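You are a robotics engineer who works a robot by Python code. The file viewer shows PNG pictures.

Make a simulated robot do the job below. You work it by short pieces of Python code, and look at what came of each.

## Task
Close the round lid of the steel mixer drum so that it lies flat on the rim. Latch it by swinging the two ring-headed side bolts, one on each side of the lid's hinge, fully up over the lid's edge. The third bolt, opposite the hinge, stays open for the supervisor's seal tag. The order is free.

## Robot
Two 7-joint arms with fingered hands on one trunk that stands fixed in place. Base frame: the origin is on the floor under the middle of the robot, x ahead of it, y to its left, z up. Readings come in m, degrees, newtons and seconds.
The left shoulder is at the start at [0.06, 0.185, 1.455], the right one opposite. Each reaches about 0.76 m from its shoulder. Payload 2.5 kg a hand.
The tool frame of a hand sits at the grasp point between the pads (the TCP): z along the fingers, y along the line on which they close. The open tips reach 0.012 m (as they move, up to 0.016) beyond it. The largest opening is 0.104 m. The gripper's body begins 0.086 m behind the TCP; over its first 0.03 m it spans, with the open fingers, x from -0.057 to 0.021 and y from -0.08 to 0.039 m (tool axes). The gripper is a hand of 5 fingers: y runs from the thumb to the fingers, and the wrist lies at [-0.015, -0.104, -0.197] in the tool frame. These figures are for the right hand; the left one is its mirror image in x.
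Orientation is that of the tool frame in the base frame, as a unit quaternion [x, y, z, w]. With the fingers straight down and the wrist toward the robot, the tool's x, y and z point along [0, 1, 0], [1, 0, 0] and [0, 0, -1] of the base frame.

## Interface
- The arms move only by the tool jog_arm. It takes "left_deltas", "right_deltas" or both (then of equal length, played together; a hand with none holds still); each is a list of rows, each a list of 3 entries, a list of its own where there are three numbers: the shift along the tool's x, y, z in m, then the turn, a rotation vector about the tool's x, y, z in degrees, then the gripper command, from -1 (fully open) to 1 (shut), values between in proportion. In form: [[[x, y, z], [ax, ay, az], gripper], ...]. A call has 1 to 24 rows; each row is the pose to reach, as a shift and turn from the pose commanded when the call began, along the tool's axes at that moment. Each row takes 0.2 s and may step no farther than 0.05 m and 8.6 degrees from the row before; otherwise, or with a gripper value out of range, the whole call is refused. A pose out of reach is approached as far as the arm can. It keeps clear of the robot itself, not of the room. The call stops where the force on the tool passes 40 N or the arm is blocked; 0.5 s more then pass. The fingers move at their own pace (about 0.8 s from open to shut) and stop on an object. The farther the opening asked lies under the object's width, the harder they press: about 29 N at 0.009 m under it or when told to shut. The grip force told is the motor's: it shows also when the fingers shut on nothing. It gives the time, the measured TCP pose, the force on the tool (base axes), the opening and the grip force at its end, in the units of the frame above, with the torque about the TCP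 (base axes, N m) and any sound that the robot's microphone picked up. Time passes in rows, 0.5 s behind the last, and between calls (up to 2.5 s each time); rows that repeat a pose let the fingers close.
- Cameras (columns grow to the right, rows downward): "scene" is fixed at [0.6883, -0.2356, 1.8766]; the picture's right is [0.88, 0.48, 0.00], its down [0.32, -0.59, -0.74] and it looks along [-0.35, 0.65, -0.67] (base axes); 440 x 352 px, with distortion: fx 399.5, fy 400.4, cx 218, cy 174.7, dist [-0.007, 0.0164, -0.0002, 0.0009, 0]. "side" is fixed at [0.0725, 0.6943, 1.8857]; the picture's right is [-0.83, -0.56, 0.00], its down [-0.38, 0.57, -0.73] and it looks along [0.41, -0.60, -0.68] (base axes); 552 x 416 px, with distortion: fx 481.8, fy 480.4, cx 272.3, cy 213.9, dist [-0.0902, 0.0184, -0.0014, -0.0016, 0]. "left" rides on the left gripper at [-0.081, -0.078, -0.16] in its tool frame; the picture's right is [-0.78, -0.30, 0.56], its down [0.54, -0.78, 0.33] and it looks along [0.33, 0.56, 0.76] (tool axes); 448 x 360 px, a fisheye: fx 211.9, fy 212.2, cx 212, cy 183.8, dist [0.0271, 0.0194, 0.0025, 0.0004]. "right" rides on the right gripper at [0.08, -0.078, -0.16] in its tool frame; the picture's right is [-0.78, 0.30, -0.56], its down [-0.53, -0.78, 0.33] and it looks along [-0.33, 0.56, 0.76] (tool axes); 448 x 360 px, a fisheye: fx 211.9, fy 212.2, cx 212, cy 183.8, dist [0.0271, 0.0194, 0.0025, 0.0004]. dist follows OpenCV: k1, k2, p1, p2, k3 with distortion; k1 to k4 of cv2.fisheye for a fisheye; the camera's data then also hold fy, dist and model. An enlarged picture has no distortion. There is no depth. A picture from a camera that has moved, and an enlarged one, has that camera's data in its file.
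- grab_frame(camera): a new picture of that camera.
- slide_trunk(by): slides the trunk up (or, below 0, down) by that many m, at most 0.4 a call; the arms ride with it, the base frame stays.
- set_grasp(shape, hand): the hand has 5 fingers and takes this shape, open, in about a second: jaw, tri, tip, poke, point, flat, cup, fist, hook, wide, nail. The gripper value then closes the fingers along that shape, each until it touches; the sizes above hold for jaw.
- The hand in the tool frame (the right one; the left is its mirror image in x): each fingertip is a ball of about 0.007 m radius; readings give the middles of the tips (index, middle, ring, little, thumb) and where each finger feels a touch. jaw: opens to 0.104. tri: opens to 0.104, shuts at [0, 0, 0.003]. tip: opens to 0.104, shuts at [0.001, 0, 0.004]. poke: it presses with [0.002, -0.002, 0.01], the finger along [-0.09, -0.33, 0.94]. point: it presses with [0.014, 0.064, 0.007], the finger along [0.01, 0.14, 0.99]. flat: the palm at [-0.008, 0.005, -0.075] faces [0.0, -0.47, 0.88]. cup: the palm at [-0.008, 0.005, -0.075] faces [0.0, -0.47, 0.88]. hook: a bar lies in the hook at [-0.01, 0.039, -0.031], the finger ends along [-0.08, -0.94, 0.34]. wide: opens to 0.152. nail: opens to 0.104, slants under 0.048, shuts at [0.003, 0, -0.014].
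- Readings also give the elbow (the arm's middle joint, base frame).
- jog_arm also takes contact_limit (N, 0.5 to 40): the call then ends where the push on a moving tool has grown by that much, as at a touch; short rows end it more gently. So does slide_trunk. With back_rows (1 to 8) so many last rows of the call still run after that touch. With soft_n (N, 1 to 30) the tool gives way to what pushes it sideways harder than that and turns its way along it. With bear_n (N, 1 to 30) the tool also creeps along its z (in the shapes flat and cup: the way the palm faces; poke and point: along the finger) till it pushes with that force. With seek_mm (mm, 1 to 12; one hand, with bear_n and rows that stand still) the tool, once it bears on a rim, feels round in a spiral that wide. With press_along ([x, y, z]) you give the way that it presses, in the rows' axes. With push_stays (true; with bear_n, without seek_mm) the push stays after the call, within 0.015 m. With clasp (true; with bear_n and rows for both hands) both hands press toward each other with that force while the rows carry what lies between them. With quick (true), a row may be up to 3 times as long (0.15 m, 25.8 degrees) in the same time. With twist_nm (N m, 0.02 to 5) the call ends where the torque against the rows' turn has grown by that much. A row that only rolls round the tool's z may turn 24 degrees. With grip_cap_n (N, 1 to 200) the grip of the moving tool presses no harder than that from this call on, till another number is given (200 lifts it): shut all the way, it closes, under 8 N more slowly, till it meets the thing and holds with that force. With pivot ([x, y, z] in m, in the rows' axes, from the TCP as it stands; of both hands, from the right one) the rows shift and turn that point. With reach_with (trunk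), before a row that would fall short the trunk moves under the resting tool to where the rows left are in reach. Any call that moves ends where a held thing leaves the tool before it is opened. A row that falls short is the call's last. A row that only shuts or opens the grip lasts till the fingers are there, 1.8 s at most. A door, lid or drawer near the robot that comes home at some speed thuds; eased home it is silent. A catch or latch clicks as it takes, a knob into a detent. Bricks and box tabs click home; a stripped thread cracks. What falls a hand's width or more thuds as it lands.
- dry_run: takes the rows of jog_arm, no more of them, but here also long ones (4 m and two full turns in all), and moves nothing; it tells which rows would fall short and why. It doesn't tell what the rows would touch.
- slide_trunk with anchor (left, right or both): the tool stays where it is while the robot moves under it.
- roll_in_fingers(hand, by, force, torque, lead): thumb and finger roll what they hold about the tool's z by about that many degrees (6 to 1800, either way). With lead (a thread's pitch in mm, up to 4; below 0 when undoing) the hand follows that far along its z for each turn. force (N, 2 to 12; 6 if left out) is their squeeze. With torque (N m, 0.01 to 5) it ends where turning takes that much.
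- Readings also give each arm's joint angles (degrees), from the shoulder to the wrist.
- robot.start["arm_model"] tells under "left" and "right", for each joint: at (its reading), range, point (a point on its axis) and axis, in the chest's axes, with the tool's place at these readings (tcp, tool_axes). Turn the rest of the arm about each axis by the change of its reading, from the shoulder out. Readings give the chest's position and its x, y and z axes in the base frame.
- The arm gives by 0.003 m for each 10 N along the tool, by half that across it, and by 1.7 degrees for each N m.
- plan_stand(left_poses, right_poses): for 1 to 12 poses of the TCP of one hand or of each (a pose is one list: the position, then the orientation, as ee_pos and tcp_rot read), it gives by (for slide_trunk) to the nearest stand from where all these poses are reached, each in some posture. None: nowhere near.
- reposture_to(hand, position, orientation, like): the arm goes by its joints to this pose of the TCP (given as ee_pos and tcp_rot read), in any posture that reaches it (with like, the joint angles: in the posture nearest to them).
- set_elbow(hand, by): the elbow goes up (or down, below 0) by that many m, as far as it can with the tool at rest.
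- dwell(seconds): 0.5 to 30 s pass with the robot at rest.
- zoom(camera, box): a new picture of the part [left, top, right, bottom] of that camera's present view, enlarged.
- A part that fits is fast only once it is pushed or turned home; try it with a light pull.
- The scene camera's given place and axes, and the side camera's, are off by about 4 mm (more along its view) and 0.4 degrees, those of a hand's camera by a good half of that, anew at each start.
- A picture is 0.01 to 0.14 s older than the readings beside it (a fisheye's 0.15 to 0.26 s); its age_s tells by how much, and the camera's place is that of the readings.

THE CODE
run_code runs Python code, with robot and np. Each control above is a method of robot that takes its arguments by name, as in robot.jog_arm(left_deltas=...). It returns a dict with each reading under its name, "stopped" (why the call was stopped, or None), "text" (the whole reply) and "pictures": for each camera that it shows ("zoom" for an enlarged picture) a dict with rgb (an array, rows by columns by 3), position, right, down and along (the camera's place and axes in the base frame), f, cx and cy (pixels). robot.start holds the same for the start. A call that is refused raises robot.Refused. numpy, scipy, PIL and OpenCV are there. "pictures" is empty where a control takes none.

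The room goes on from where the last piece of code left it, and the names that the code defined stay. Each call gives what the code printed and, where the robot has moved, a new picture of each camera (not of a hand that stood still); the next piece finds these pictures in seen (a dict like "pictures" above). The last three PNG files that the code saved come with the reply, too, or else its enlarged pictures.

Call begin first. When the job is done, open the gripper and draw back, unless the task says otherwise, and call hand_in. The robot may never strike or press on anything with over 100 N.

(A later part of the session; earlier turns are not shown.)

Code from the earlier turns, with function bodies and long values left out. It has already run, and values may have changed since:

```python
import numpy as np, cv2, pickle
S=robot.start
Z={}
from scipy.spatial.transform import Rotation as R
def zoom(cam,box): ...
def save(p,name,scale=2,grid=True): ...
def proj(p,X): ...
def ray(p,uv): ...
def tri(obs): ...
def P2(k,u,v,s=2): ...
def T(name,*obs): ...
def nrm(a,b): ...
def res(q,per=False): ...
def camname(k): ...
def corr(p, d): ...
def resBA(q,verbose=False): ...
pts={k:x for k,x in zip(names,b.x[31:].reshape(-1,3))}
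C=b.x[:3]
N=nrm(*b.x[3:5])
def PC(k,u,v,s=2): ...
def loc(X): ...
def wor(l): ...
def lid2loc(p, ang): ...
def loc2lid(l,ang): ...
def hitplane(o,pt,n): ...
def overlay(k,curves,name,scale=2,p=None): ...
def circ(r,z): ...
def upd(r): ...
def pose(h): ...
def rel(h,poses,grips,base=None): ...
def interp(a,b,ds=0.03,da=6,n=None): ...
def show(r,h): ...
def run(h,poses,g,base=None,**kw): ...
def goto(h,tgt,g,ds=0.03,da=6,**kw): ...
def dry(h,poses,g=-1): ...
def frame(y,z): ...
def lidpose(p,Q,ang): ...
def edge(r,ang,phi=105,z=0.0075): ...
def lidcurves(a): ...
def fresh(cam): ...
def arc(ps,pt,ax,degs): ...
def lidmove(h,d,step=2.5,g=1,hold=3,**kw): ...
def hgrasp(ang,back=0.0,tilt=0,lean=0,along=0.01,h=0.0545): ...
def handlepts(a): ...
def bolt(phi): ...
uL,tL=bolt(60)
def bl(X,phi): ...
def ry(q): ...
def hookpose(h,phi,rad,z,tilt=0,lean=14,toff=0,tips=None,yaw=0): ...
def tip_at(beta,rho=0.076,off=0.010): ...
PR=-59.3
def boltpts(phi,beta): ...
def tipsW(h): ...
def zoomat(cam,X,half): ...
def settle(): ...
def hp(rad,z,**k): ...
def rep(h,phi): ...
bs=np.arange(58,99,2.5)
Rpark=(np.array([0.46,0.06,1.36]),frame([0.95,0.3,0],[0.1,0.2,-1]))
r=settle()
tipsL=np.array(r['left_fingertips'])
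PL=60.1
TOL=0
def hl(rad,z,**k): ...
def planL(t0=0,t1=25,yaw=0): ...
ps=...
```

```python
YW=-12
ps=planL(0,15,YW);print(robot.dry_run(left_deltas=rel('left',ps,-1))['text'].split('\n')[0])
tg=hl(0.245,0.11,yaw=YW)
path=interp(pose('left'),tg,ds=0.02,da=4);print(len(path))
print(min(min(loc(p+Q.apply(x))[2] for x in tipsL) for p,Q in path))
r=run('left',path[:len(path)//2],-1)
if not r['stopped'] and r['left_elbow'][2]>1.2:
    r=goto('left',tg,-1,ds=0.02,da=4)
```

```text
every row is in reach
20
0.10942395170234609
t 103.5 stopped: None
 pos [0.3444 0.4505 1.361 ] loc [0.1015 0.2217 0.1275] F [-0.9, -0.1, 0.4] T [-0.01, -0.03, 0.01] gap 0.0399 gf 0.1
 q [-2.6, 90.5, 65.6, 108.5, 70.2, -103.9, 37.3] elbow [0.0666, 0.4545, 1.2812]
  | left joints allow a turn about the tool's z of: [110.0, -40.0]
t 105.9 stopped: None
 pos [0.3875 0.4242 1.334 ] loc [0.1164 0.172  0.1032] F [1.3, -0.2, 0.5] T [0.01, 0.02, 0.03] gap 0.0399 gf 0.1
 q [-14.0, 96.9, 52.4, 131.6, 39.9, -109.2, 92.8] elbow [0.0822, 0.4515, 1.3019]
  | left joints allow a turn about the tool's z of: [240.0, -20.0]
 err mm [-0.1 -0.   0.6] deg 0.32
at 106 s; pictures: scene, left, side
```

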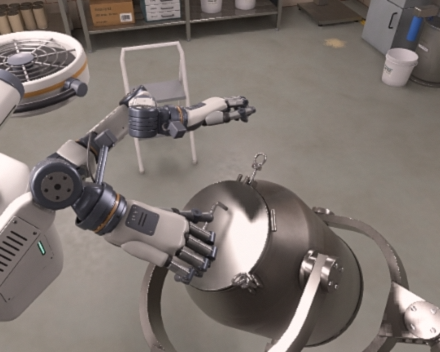

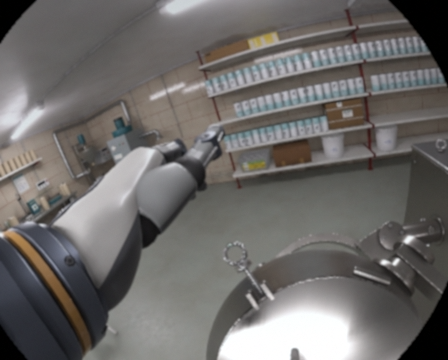

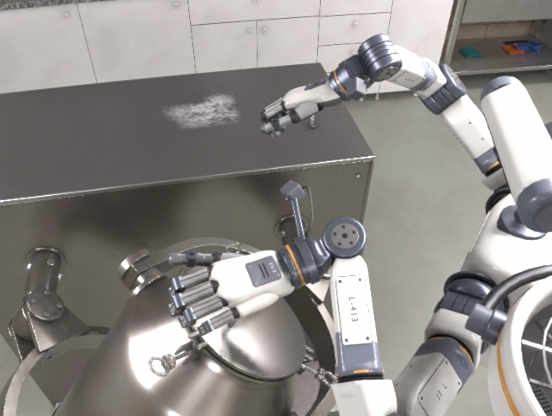

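```python
r=goto('left',hl(0.248,0.012,yaw=YW),-1,ds=0.012,contact_limit=4);settle();rep('left',PL)
for cam,n,hf in [('left','a',60),('scene','b',40),('side','c',45)]:
    Z[cam+'11']=zoomat(cam,pts['ringL']+N*0.01,hf)
    overlay(cam+'11',[boltpts(PL,7.6),tipsW('left')],n+'.png')
```

```text
t 110.4 stopped: None
 pos [0.4222 0.4747 1.2561] loc [0.1175 0.1751 0.0041] F [0.2, -0.6, -0.6] T [-0.01, -0.03, 0.0] gap 0.0399 gf 0.1
 q [-21.0, 85.1, 42.4, 127.9, 22.9, -95.2, 93.1] elbow [0.0682, 0.4556, 1.2466]
  | left joints allow a turn about the tool's z of: [250.0, -80.0]
 err mm [-0.2  0.8 -0.3] deg 0.25
F u,t,n [-0.1 -0.  -0.3]
[[0.243, -0.0251, 0.0229], [0.2491, -0.0095, 0.0123], [0.2478, 0.0103, 0.0112], [0.2426, 0.0332, 0.022], [0.2501, -0.0613, 0.0568]]
at 111 s; pictures: scene, left, side, a.png, b.png, c.png
```

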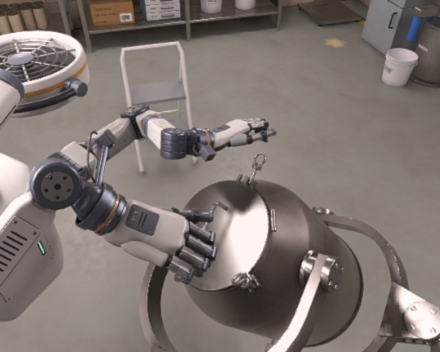

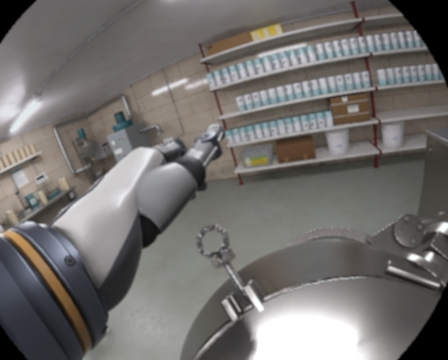

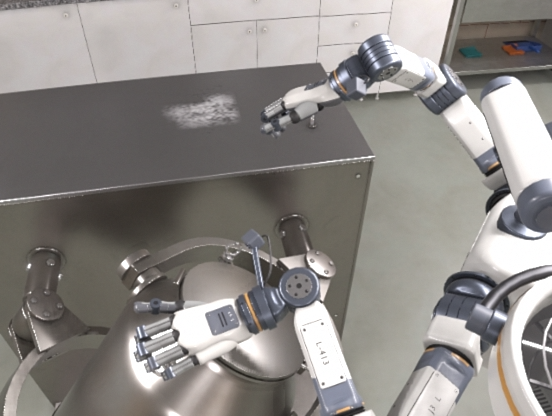

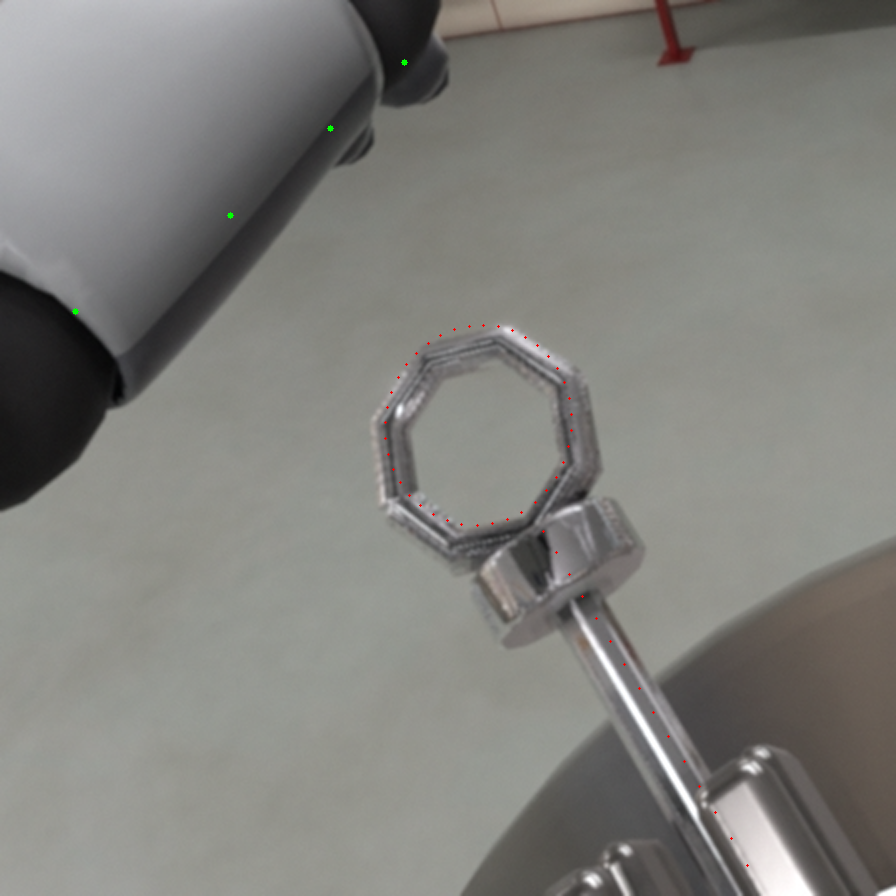

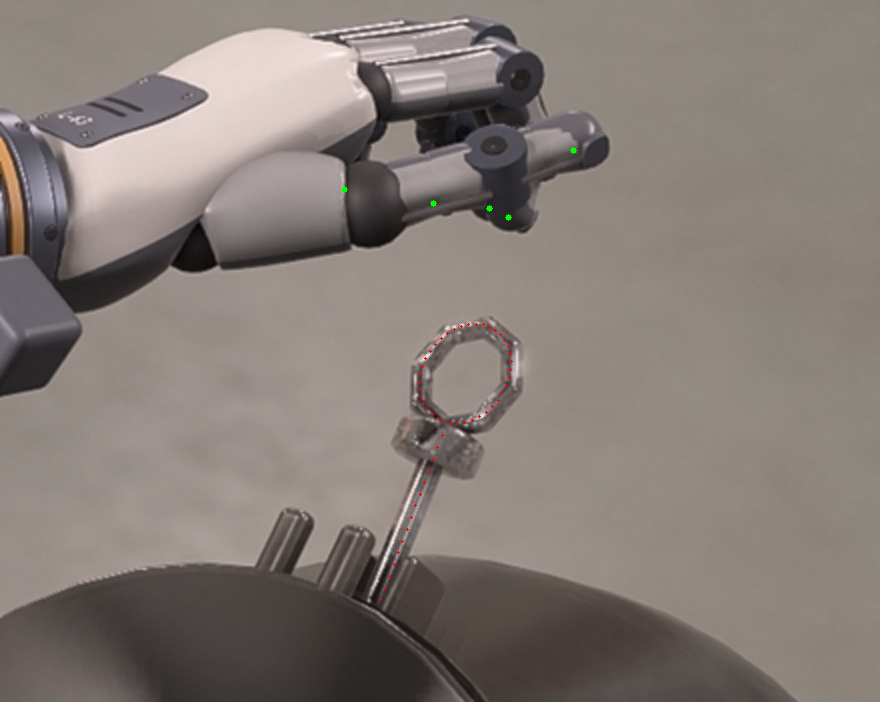

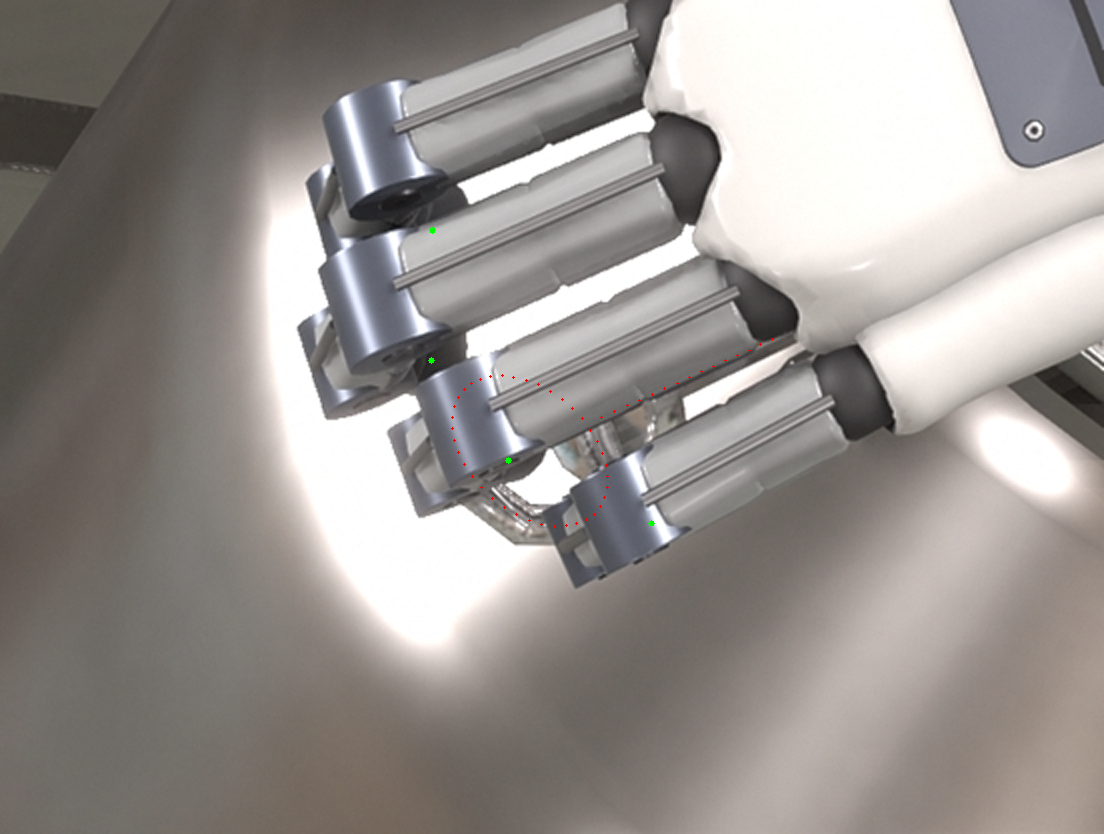

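```python
TOL=0.001
settle()
a,b_,c_=hl(0.248,-0.029,yaw=YW),hl(0.238,-0.039,yaw=YW),hl(0.222,-0.040,yaw=YW)
ps=interp(pose('left'),a,ds=0.008)+interp(a,b_,ds=0.005)+interp(b_,c_,ds=0.005)
r=run('left',ps+[ps[-1]]*2,-1,contact_limit=4);settle();rep('left',PL)
if not r['stopped']:
    ps=[hl(*tip_at(b,0.076,0.0115),yaw=YW,tilt=15*b/90) for b in np.arange(6,56,4)]
    r=run('left',ps+[ps[-1]]*3,-1,contact_limit=8);rep('left',PL)
for cam,n,hf in [('left','a',60),('scene','b',40)]:
    Z[cam+'12']=zoomat(cam,C+uL*0.18+N*0.02,hf)
    overlay(cam+'12',[boltpts(PL,54),tipsW('left')],n+'.png')
```

```text
t 115.0 stopped: None
 pos [0.4403 0.4756 1.2006] loc [ 0.1041  0.1507 -0.0472] F [-0.2, 1.1, 0.7] T [-0.02, 0.01, -0.01] gap 0.0399 gf 0.1
 q [-26.2, 85.3, 32.4, 126.5, 14.4, -89.6, 104.3] elbow [0.0719, 0.4513, 1.2472]
  | left_mean force: [0.04, -0.3, -0.35]
  | right_mean force: [-0.12, 0.12, -0.11]
  | left joints allow a turn about the tool's z of: [260.0, -70.0]
F u,t,n [-0.   0.3 -0.7]
[[0.2153, -0.0257, -0.0285], [0.2214, -0.0102, -0.0392], [0.2201, 0.0096, -0.0403], [0.215, 0.0326, -0.0295], [0.2223, -0.0619, 0.0054]]
t 119.5 stopped: None
 pos [0.4118 0.4254 1.2443] loc [0.0905 0.1347 0.0221] F [0.1, 1.5, 1.3] T [-0.02, -0.01, -0.05] gap 0.0401 gf 0.2
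 q [-17.1, 90.7, 39.8, 132.4, 37.0, -101.4, 102.2] elbow [0.0813, 0.4538, 1.2749]
  | left_mean force: [0.65, 1.36, 0.35]
  | left_touch: [-, -, [0.0262, 0.0256, -0.0166], -, -]
  | right_mean force: [-0.05, 0.04, 0.16]
  | left joints allow a turn about the tool's z of: [260.0, -70.0]
F u,t,n [ 1.4 -0.4 -0.6]
[[0.1972, -0.0223, 0.0348], [0.2015, -0.0063, 0.0238], [0.1997, 0.0124, 0.0256], [0.1968, 0.0361, 0.0356], [0.2096, -0.0593, 0.0661]]
at 120 s; pictures: scene, left, side, a.png, b.png
```

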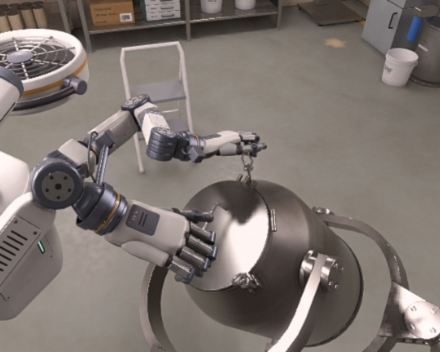

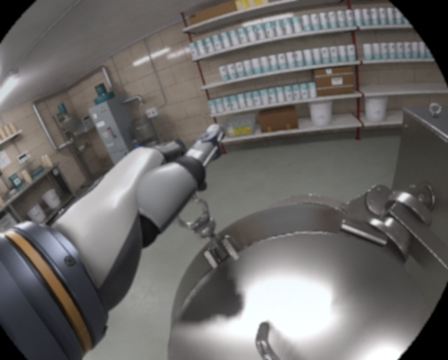

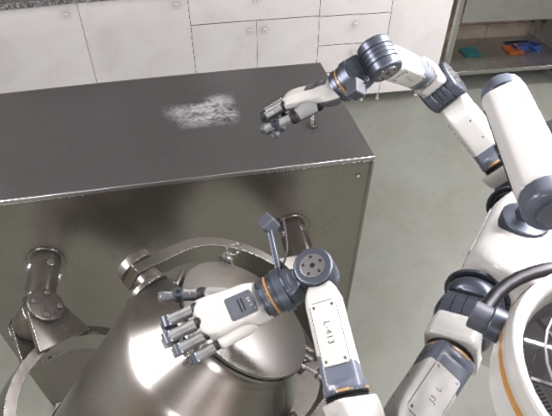

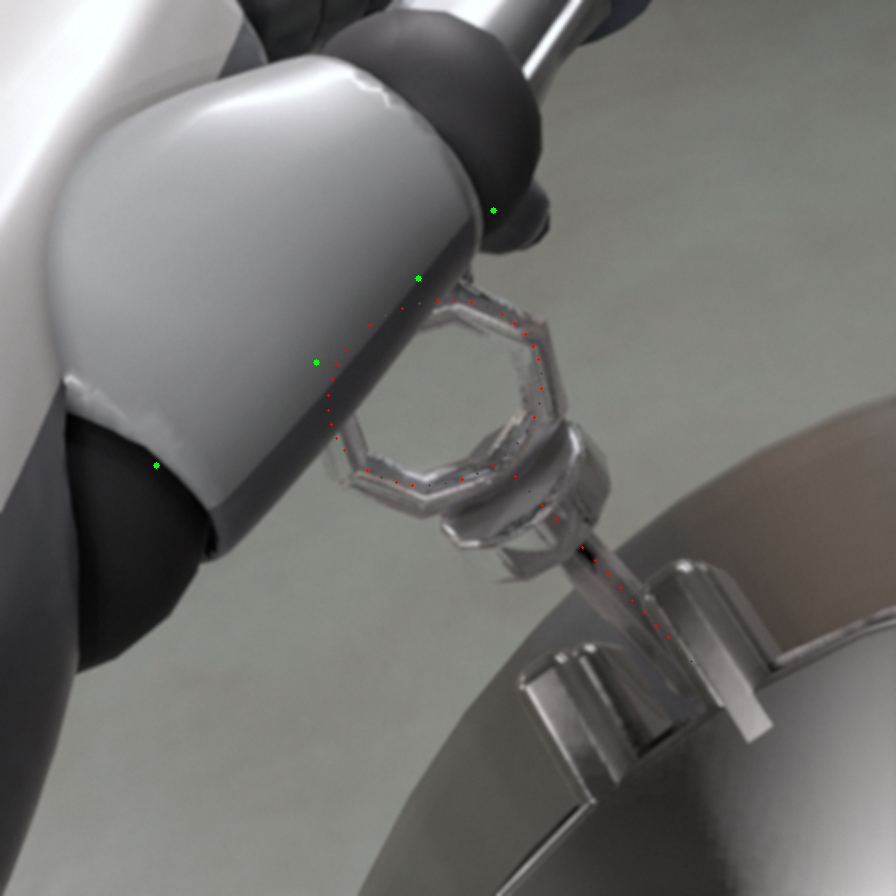

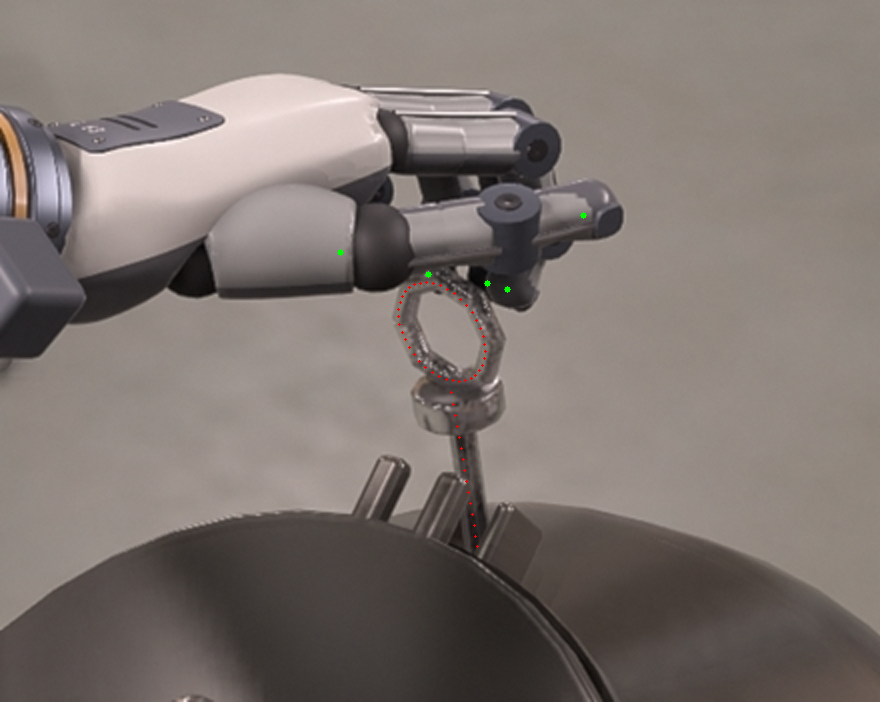

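```python
settle();TOL=0.0
bs=np.arange(57,103,2.5)
ps=[hl(*tip_at(b,0.0755,0.0115),yaw=YW,tilt=9+10*(b-54)/40) for b in bs]
print(robot.dry_run(left_deltas=rel('left',ps,-1))['text'].split('\n')[0])
r=run('left',ps+[ps[-1]]*2,-1,contact_limit=6);r=settle();show(r,'left');rep('left',PL)
for cam,n,hf in [('left','a',60),('scene','b',40)]:
    Z[cam+'13']=zoomat(cam,C+uL*0.145+N*0.02,hf)
    overlay(cam+'13',[boltpts(PL,90),tipsW('left')],n+'.png')
```

```text
every row is in reach
t 124.2 stopped: stopped in row 18 (left hand): the force on the tool changed by as much as was asked; the commanded pose now lies on the row's line, as far along as the tool got
 pos [0.405  0.3681 1.2429] loc [0.0698 0.0892 0.0509] F [0.9, 4.1, 2.1] T [0.04, 0.05, -0.07] gap 0.0401 gf 0.1
 q [-16.7, 101.2, 42.5, 133.2, 56.2, -103.0, 114.0] elbow [0.0945, 0.4473, 1.3223]
  | left_touch: [-, [0.0103, 0.0325, -0.0051], [0.0285, 0.0268, -0.0149], -, -]
  | left joints allow a turn about the tool's z of: [260.0, -70.0]
  | heard: click
  | stopped in row 18 (left hand): the force on the tool changed by as much as was asked; the commanded pose now lies on the row's line, as far along as the tool got
t 124.7 stopped: None
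 pos [0.4049 0.3683 1.2431] loc [0.0699 0.0895 0.051 ] F [1.8, 5.9, 3.7] T [0.08, 0.05, -0.09] gap 0.0401 gf 0.1
 q [-16.5, 100.9, 42.7, 133.0, 56.4, -102.8, 113.8] elbow [0.0918, 0.4479, 1.3213]
  | left_mean force: [1.22, 5.42, 3.27]
  | left_touch: [-, [0.0097, 0.0323, -0.0039], [0.0284, 0.0266, -0.0138], -, -]
  | right_mean force: [0.31, 0.01, 0.2]
F u,t,n [ 6.4 -1.  -0.4]
[[0.1494, -0.0271, 0.0572], [0.1514, -0.0117, 0.0447], [0.1509, 0.0094, 0.0485], [0.149, 0.0313, 0.0601], [0.167, -0.0651, 0.0846]]
at 125 s; pictures: scene, left, side, a.png, b.png
```

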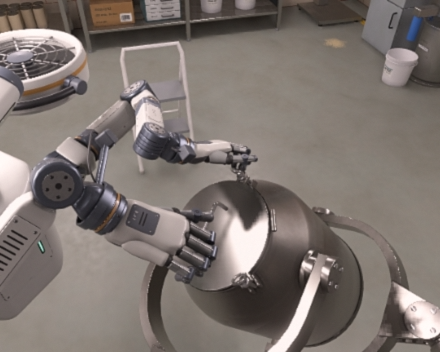

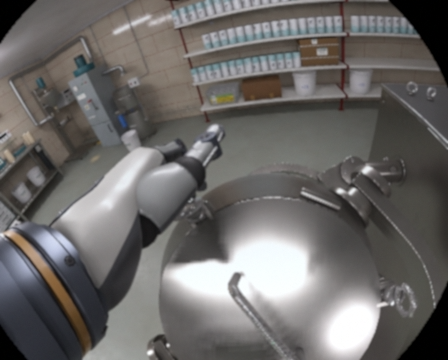

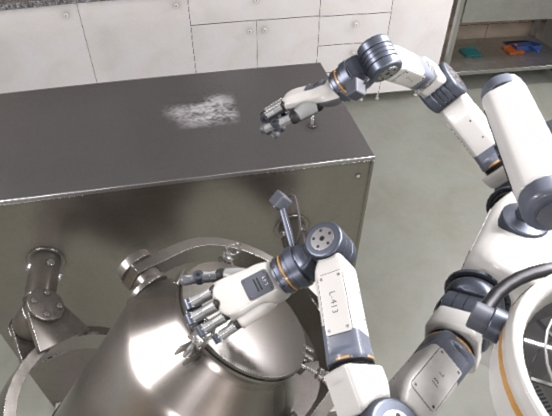

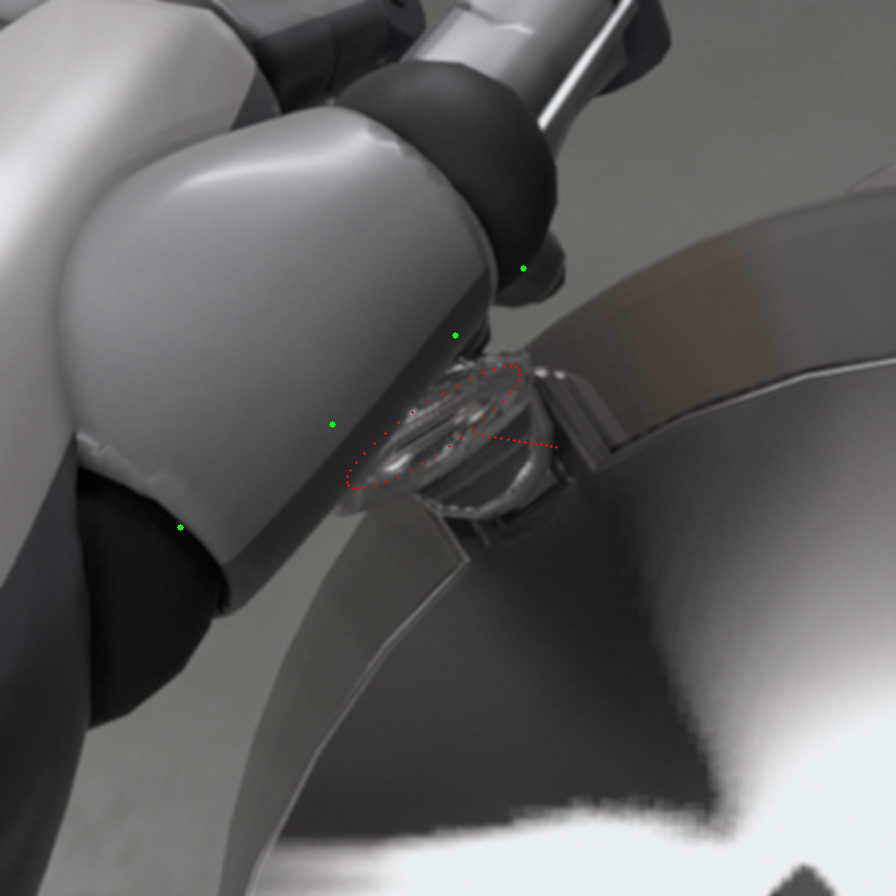

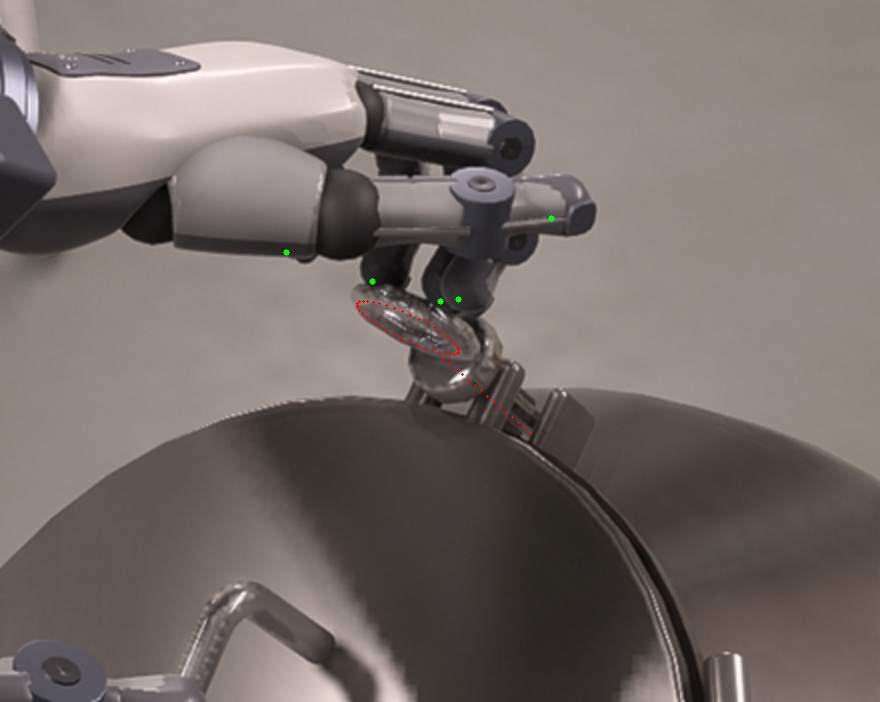

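```python
a=hl(0.18,0.052,yaw=YW,tilt=19);b_=hl(0.24,0.11,yaw=YW,tilt=15)
ps=interp(pose('left'),a,ds=0.008)+interp(a,b_,ds=0.015)
print(robot.dry_run(left_deltas=rel('left',ps,-1))['text'].split('\n')[0])
r=run('left',ps,-1)
Lp=(np.array([0.32,0.47,1.40]),R.from_quat(S['left_tcp_rot']))
dry('left',[Lp],-1)
r=goto('left',Lp,-1,ds=0.02,da=4.5)
r=upd(robot.slide_trunk(by=0.15));show(r,'left')
```

```text
every row is in reach
t 127.1 stopped: None
 pos [0.3848 0.4141 1.3355] loc [0.1124 0.1652 0.1102] F [0.5, -0.8, -0.3] T [-0.02, 0.01, -0.01] gap 0.0401 gf 0.0
 q [-4.6, 101.0, 48.0, 121.9, 59.5, -107.4, 93.6] elbow [0.0773, 0.4503, 1.3319]
  | left joints allow a turn about the tool's z of: [230.0, -30.0]
every row is in reach
left fingertips at the last pose, as now bent (base frame): [[0.356, 0.463, 1.417], [0.359, 0.481, 1.41], [0.353, 0.499, 1.415], [0.344, 0.518, 1.43], [0.37, 0.422, 1.442]]
t 130.9 stopped: None
 pos [0.3213 0.4708 1.3996] loc [0.1075 0.2609 0.1569] F [-0.1, -0.2, 0.8] T [-0.02, 0.01, -0.01] gap 0.0401 gf 0.1
 q [-4.6, 113.1, 56.6, 61.2, 99.7, -109.3, -9.5] elbow [0.0807, 0.426, 1.3845]
  | left joints allow a turn about the tool's z of: [30.0, -10.0]
 err mm [ 1.3  0.8 -0.4] deg 0.41
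t 133.2 stopped: None
 pos [0.3217 0.4713 1.5494] loc [0.1849 0.3069 0.2766] F [0.0, -0.8, 0.2] T [0.01, -0.02, 0.01] gap 0.0401 gf 0.1
 q [-5.5, 112.5, 58.5, 61.6, 98.7, -109.7, -9.2] elbow [0.0824, 0.4261, 1.5327]
at 133 s; pictures: scene, right, left, side
```

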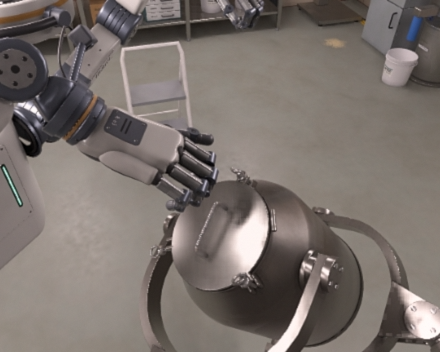

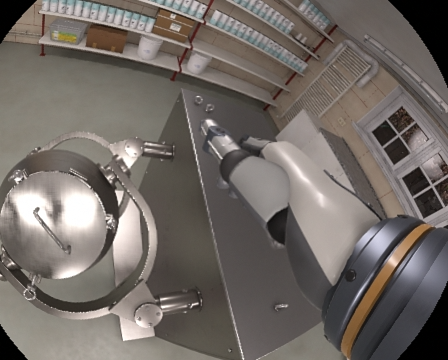

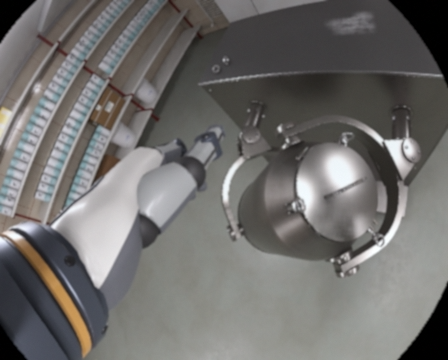

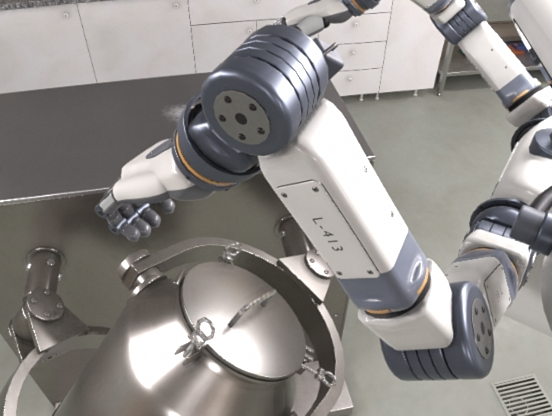

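```python
upd(robot.set_grasp(shape='jaw',hand='left'));upd(robot.set_grasp(shape='jaw',hand='right'))
r=upd(robot.dwell(seconds=3));print(r['left_finger_gap'],r['right_finger_gap'],r['stopped'])
Z['side14']=zoom('side',[165,235,345,400]);Z['side15']=zoom('side',[175,310,325,395]);Z['scene14']=zoom('scene',[145,160,295,310])
overlay('side14',[boltpts(PL,90),boltpts(PR,90),boltpts(180.1,7.6)],'a.png')
save(Z['side15'],'b.png')
overlay('scene14',[boltpts(PL,90),boltpts(PR,90),boltpts(180.1,7.6)],'c.png')
```

```text
0.1001 0.0947 None
at 138 s; pictures: scene, right, left, side, a.png, b.png, c.png
```

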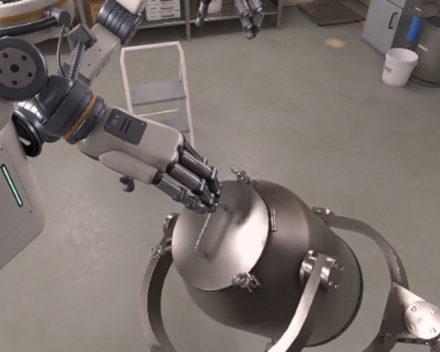

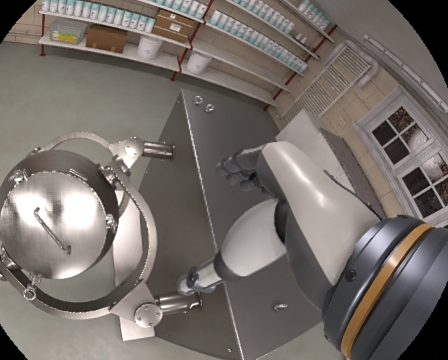

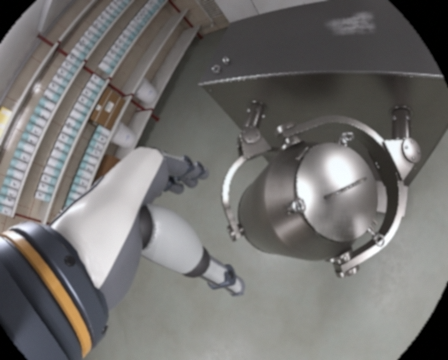

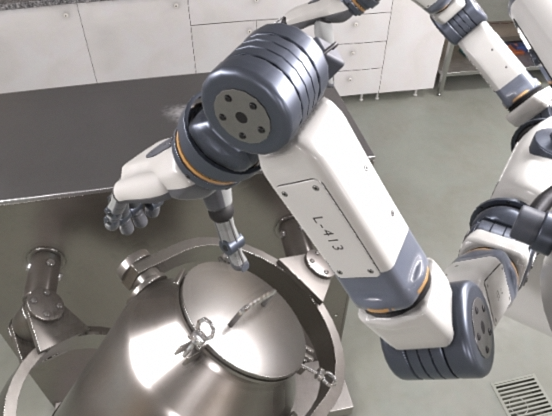

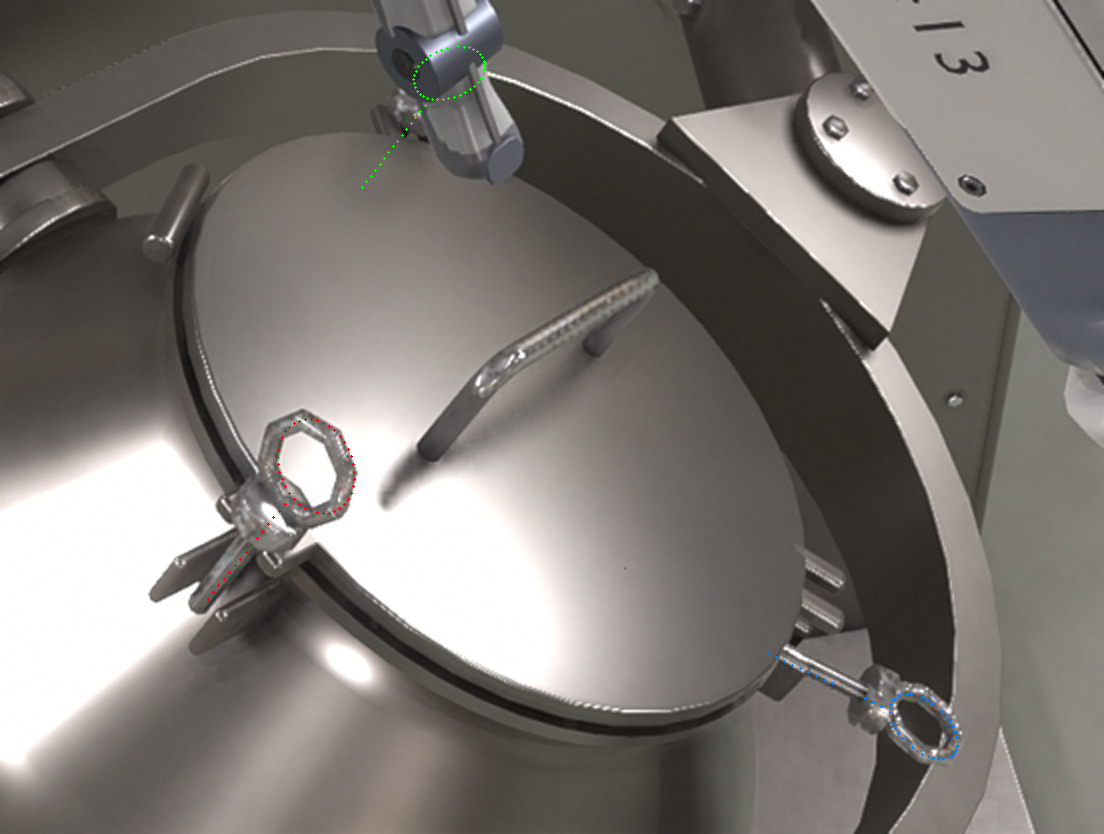

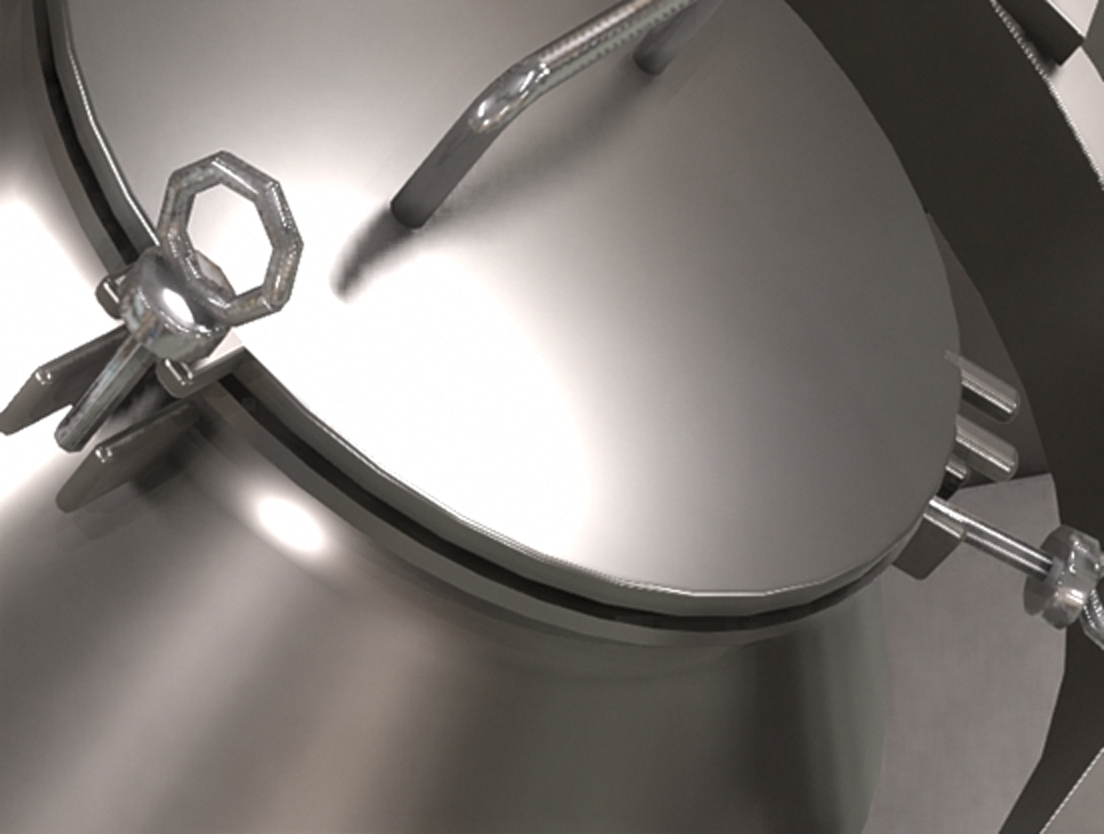

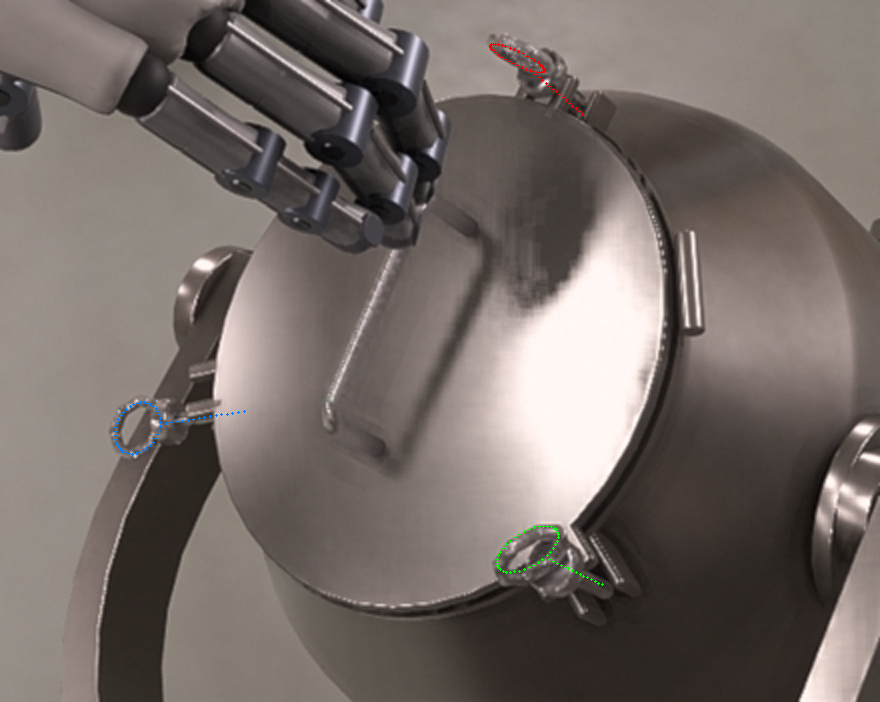

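Request:
hand_in()

```text
Handed in.
```

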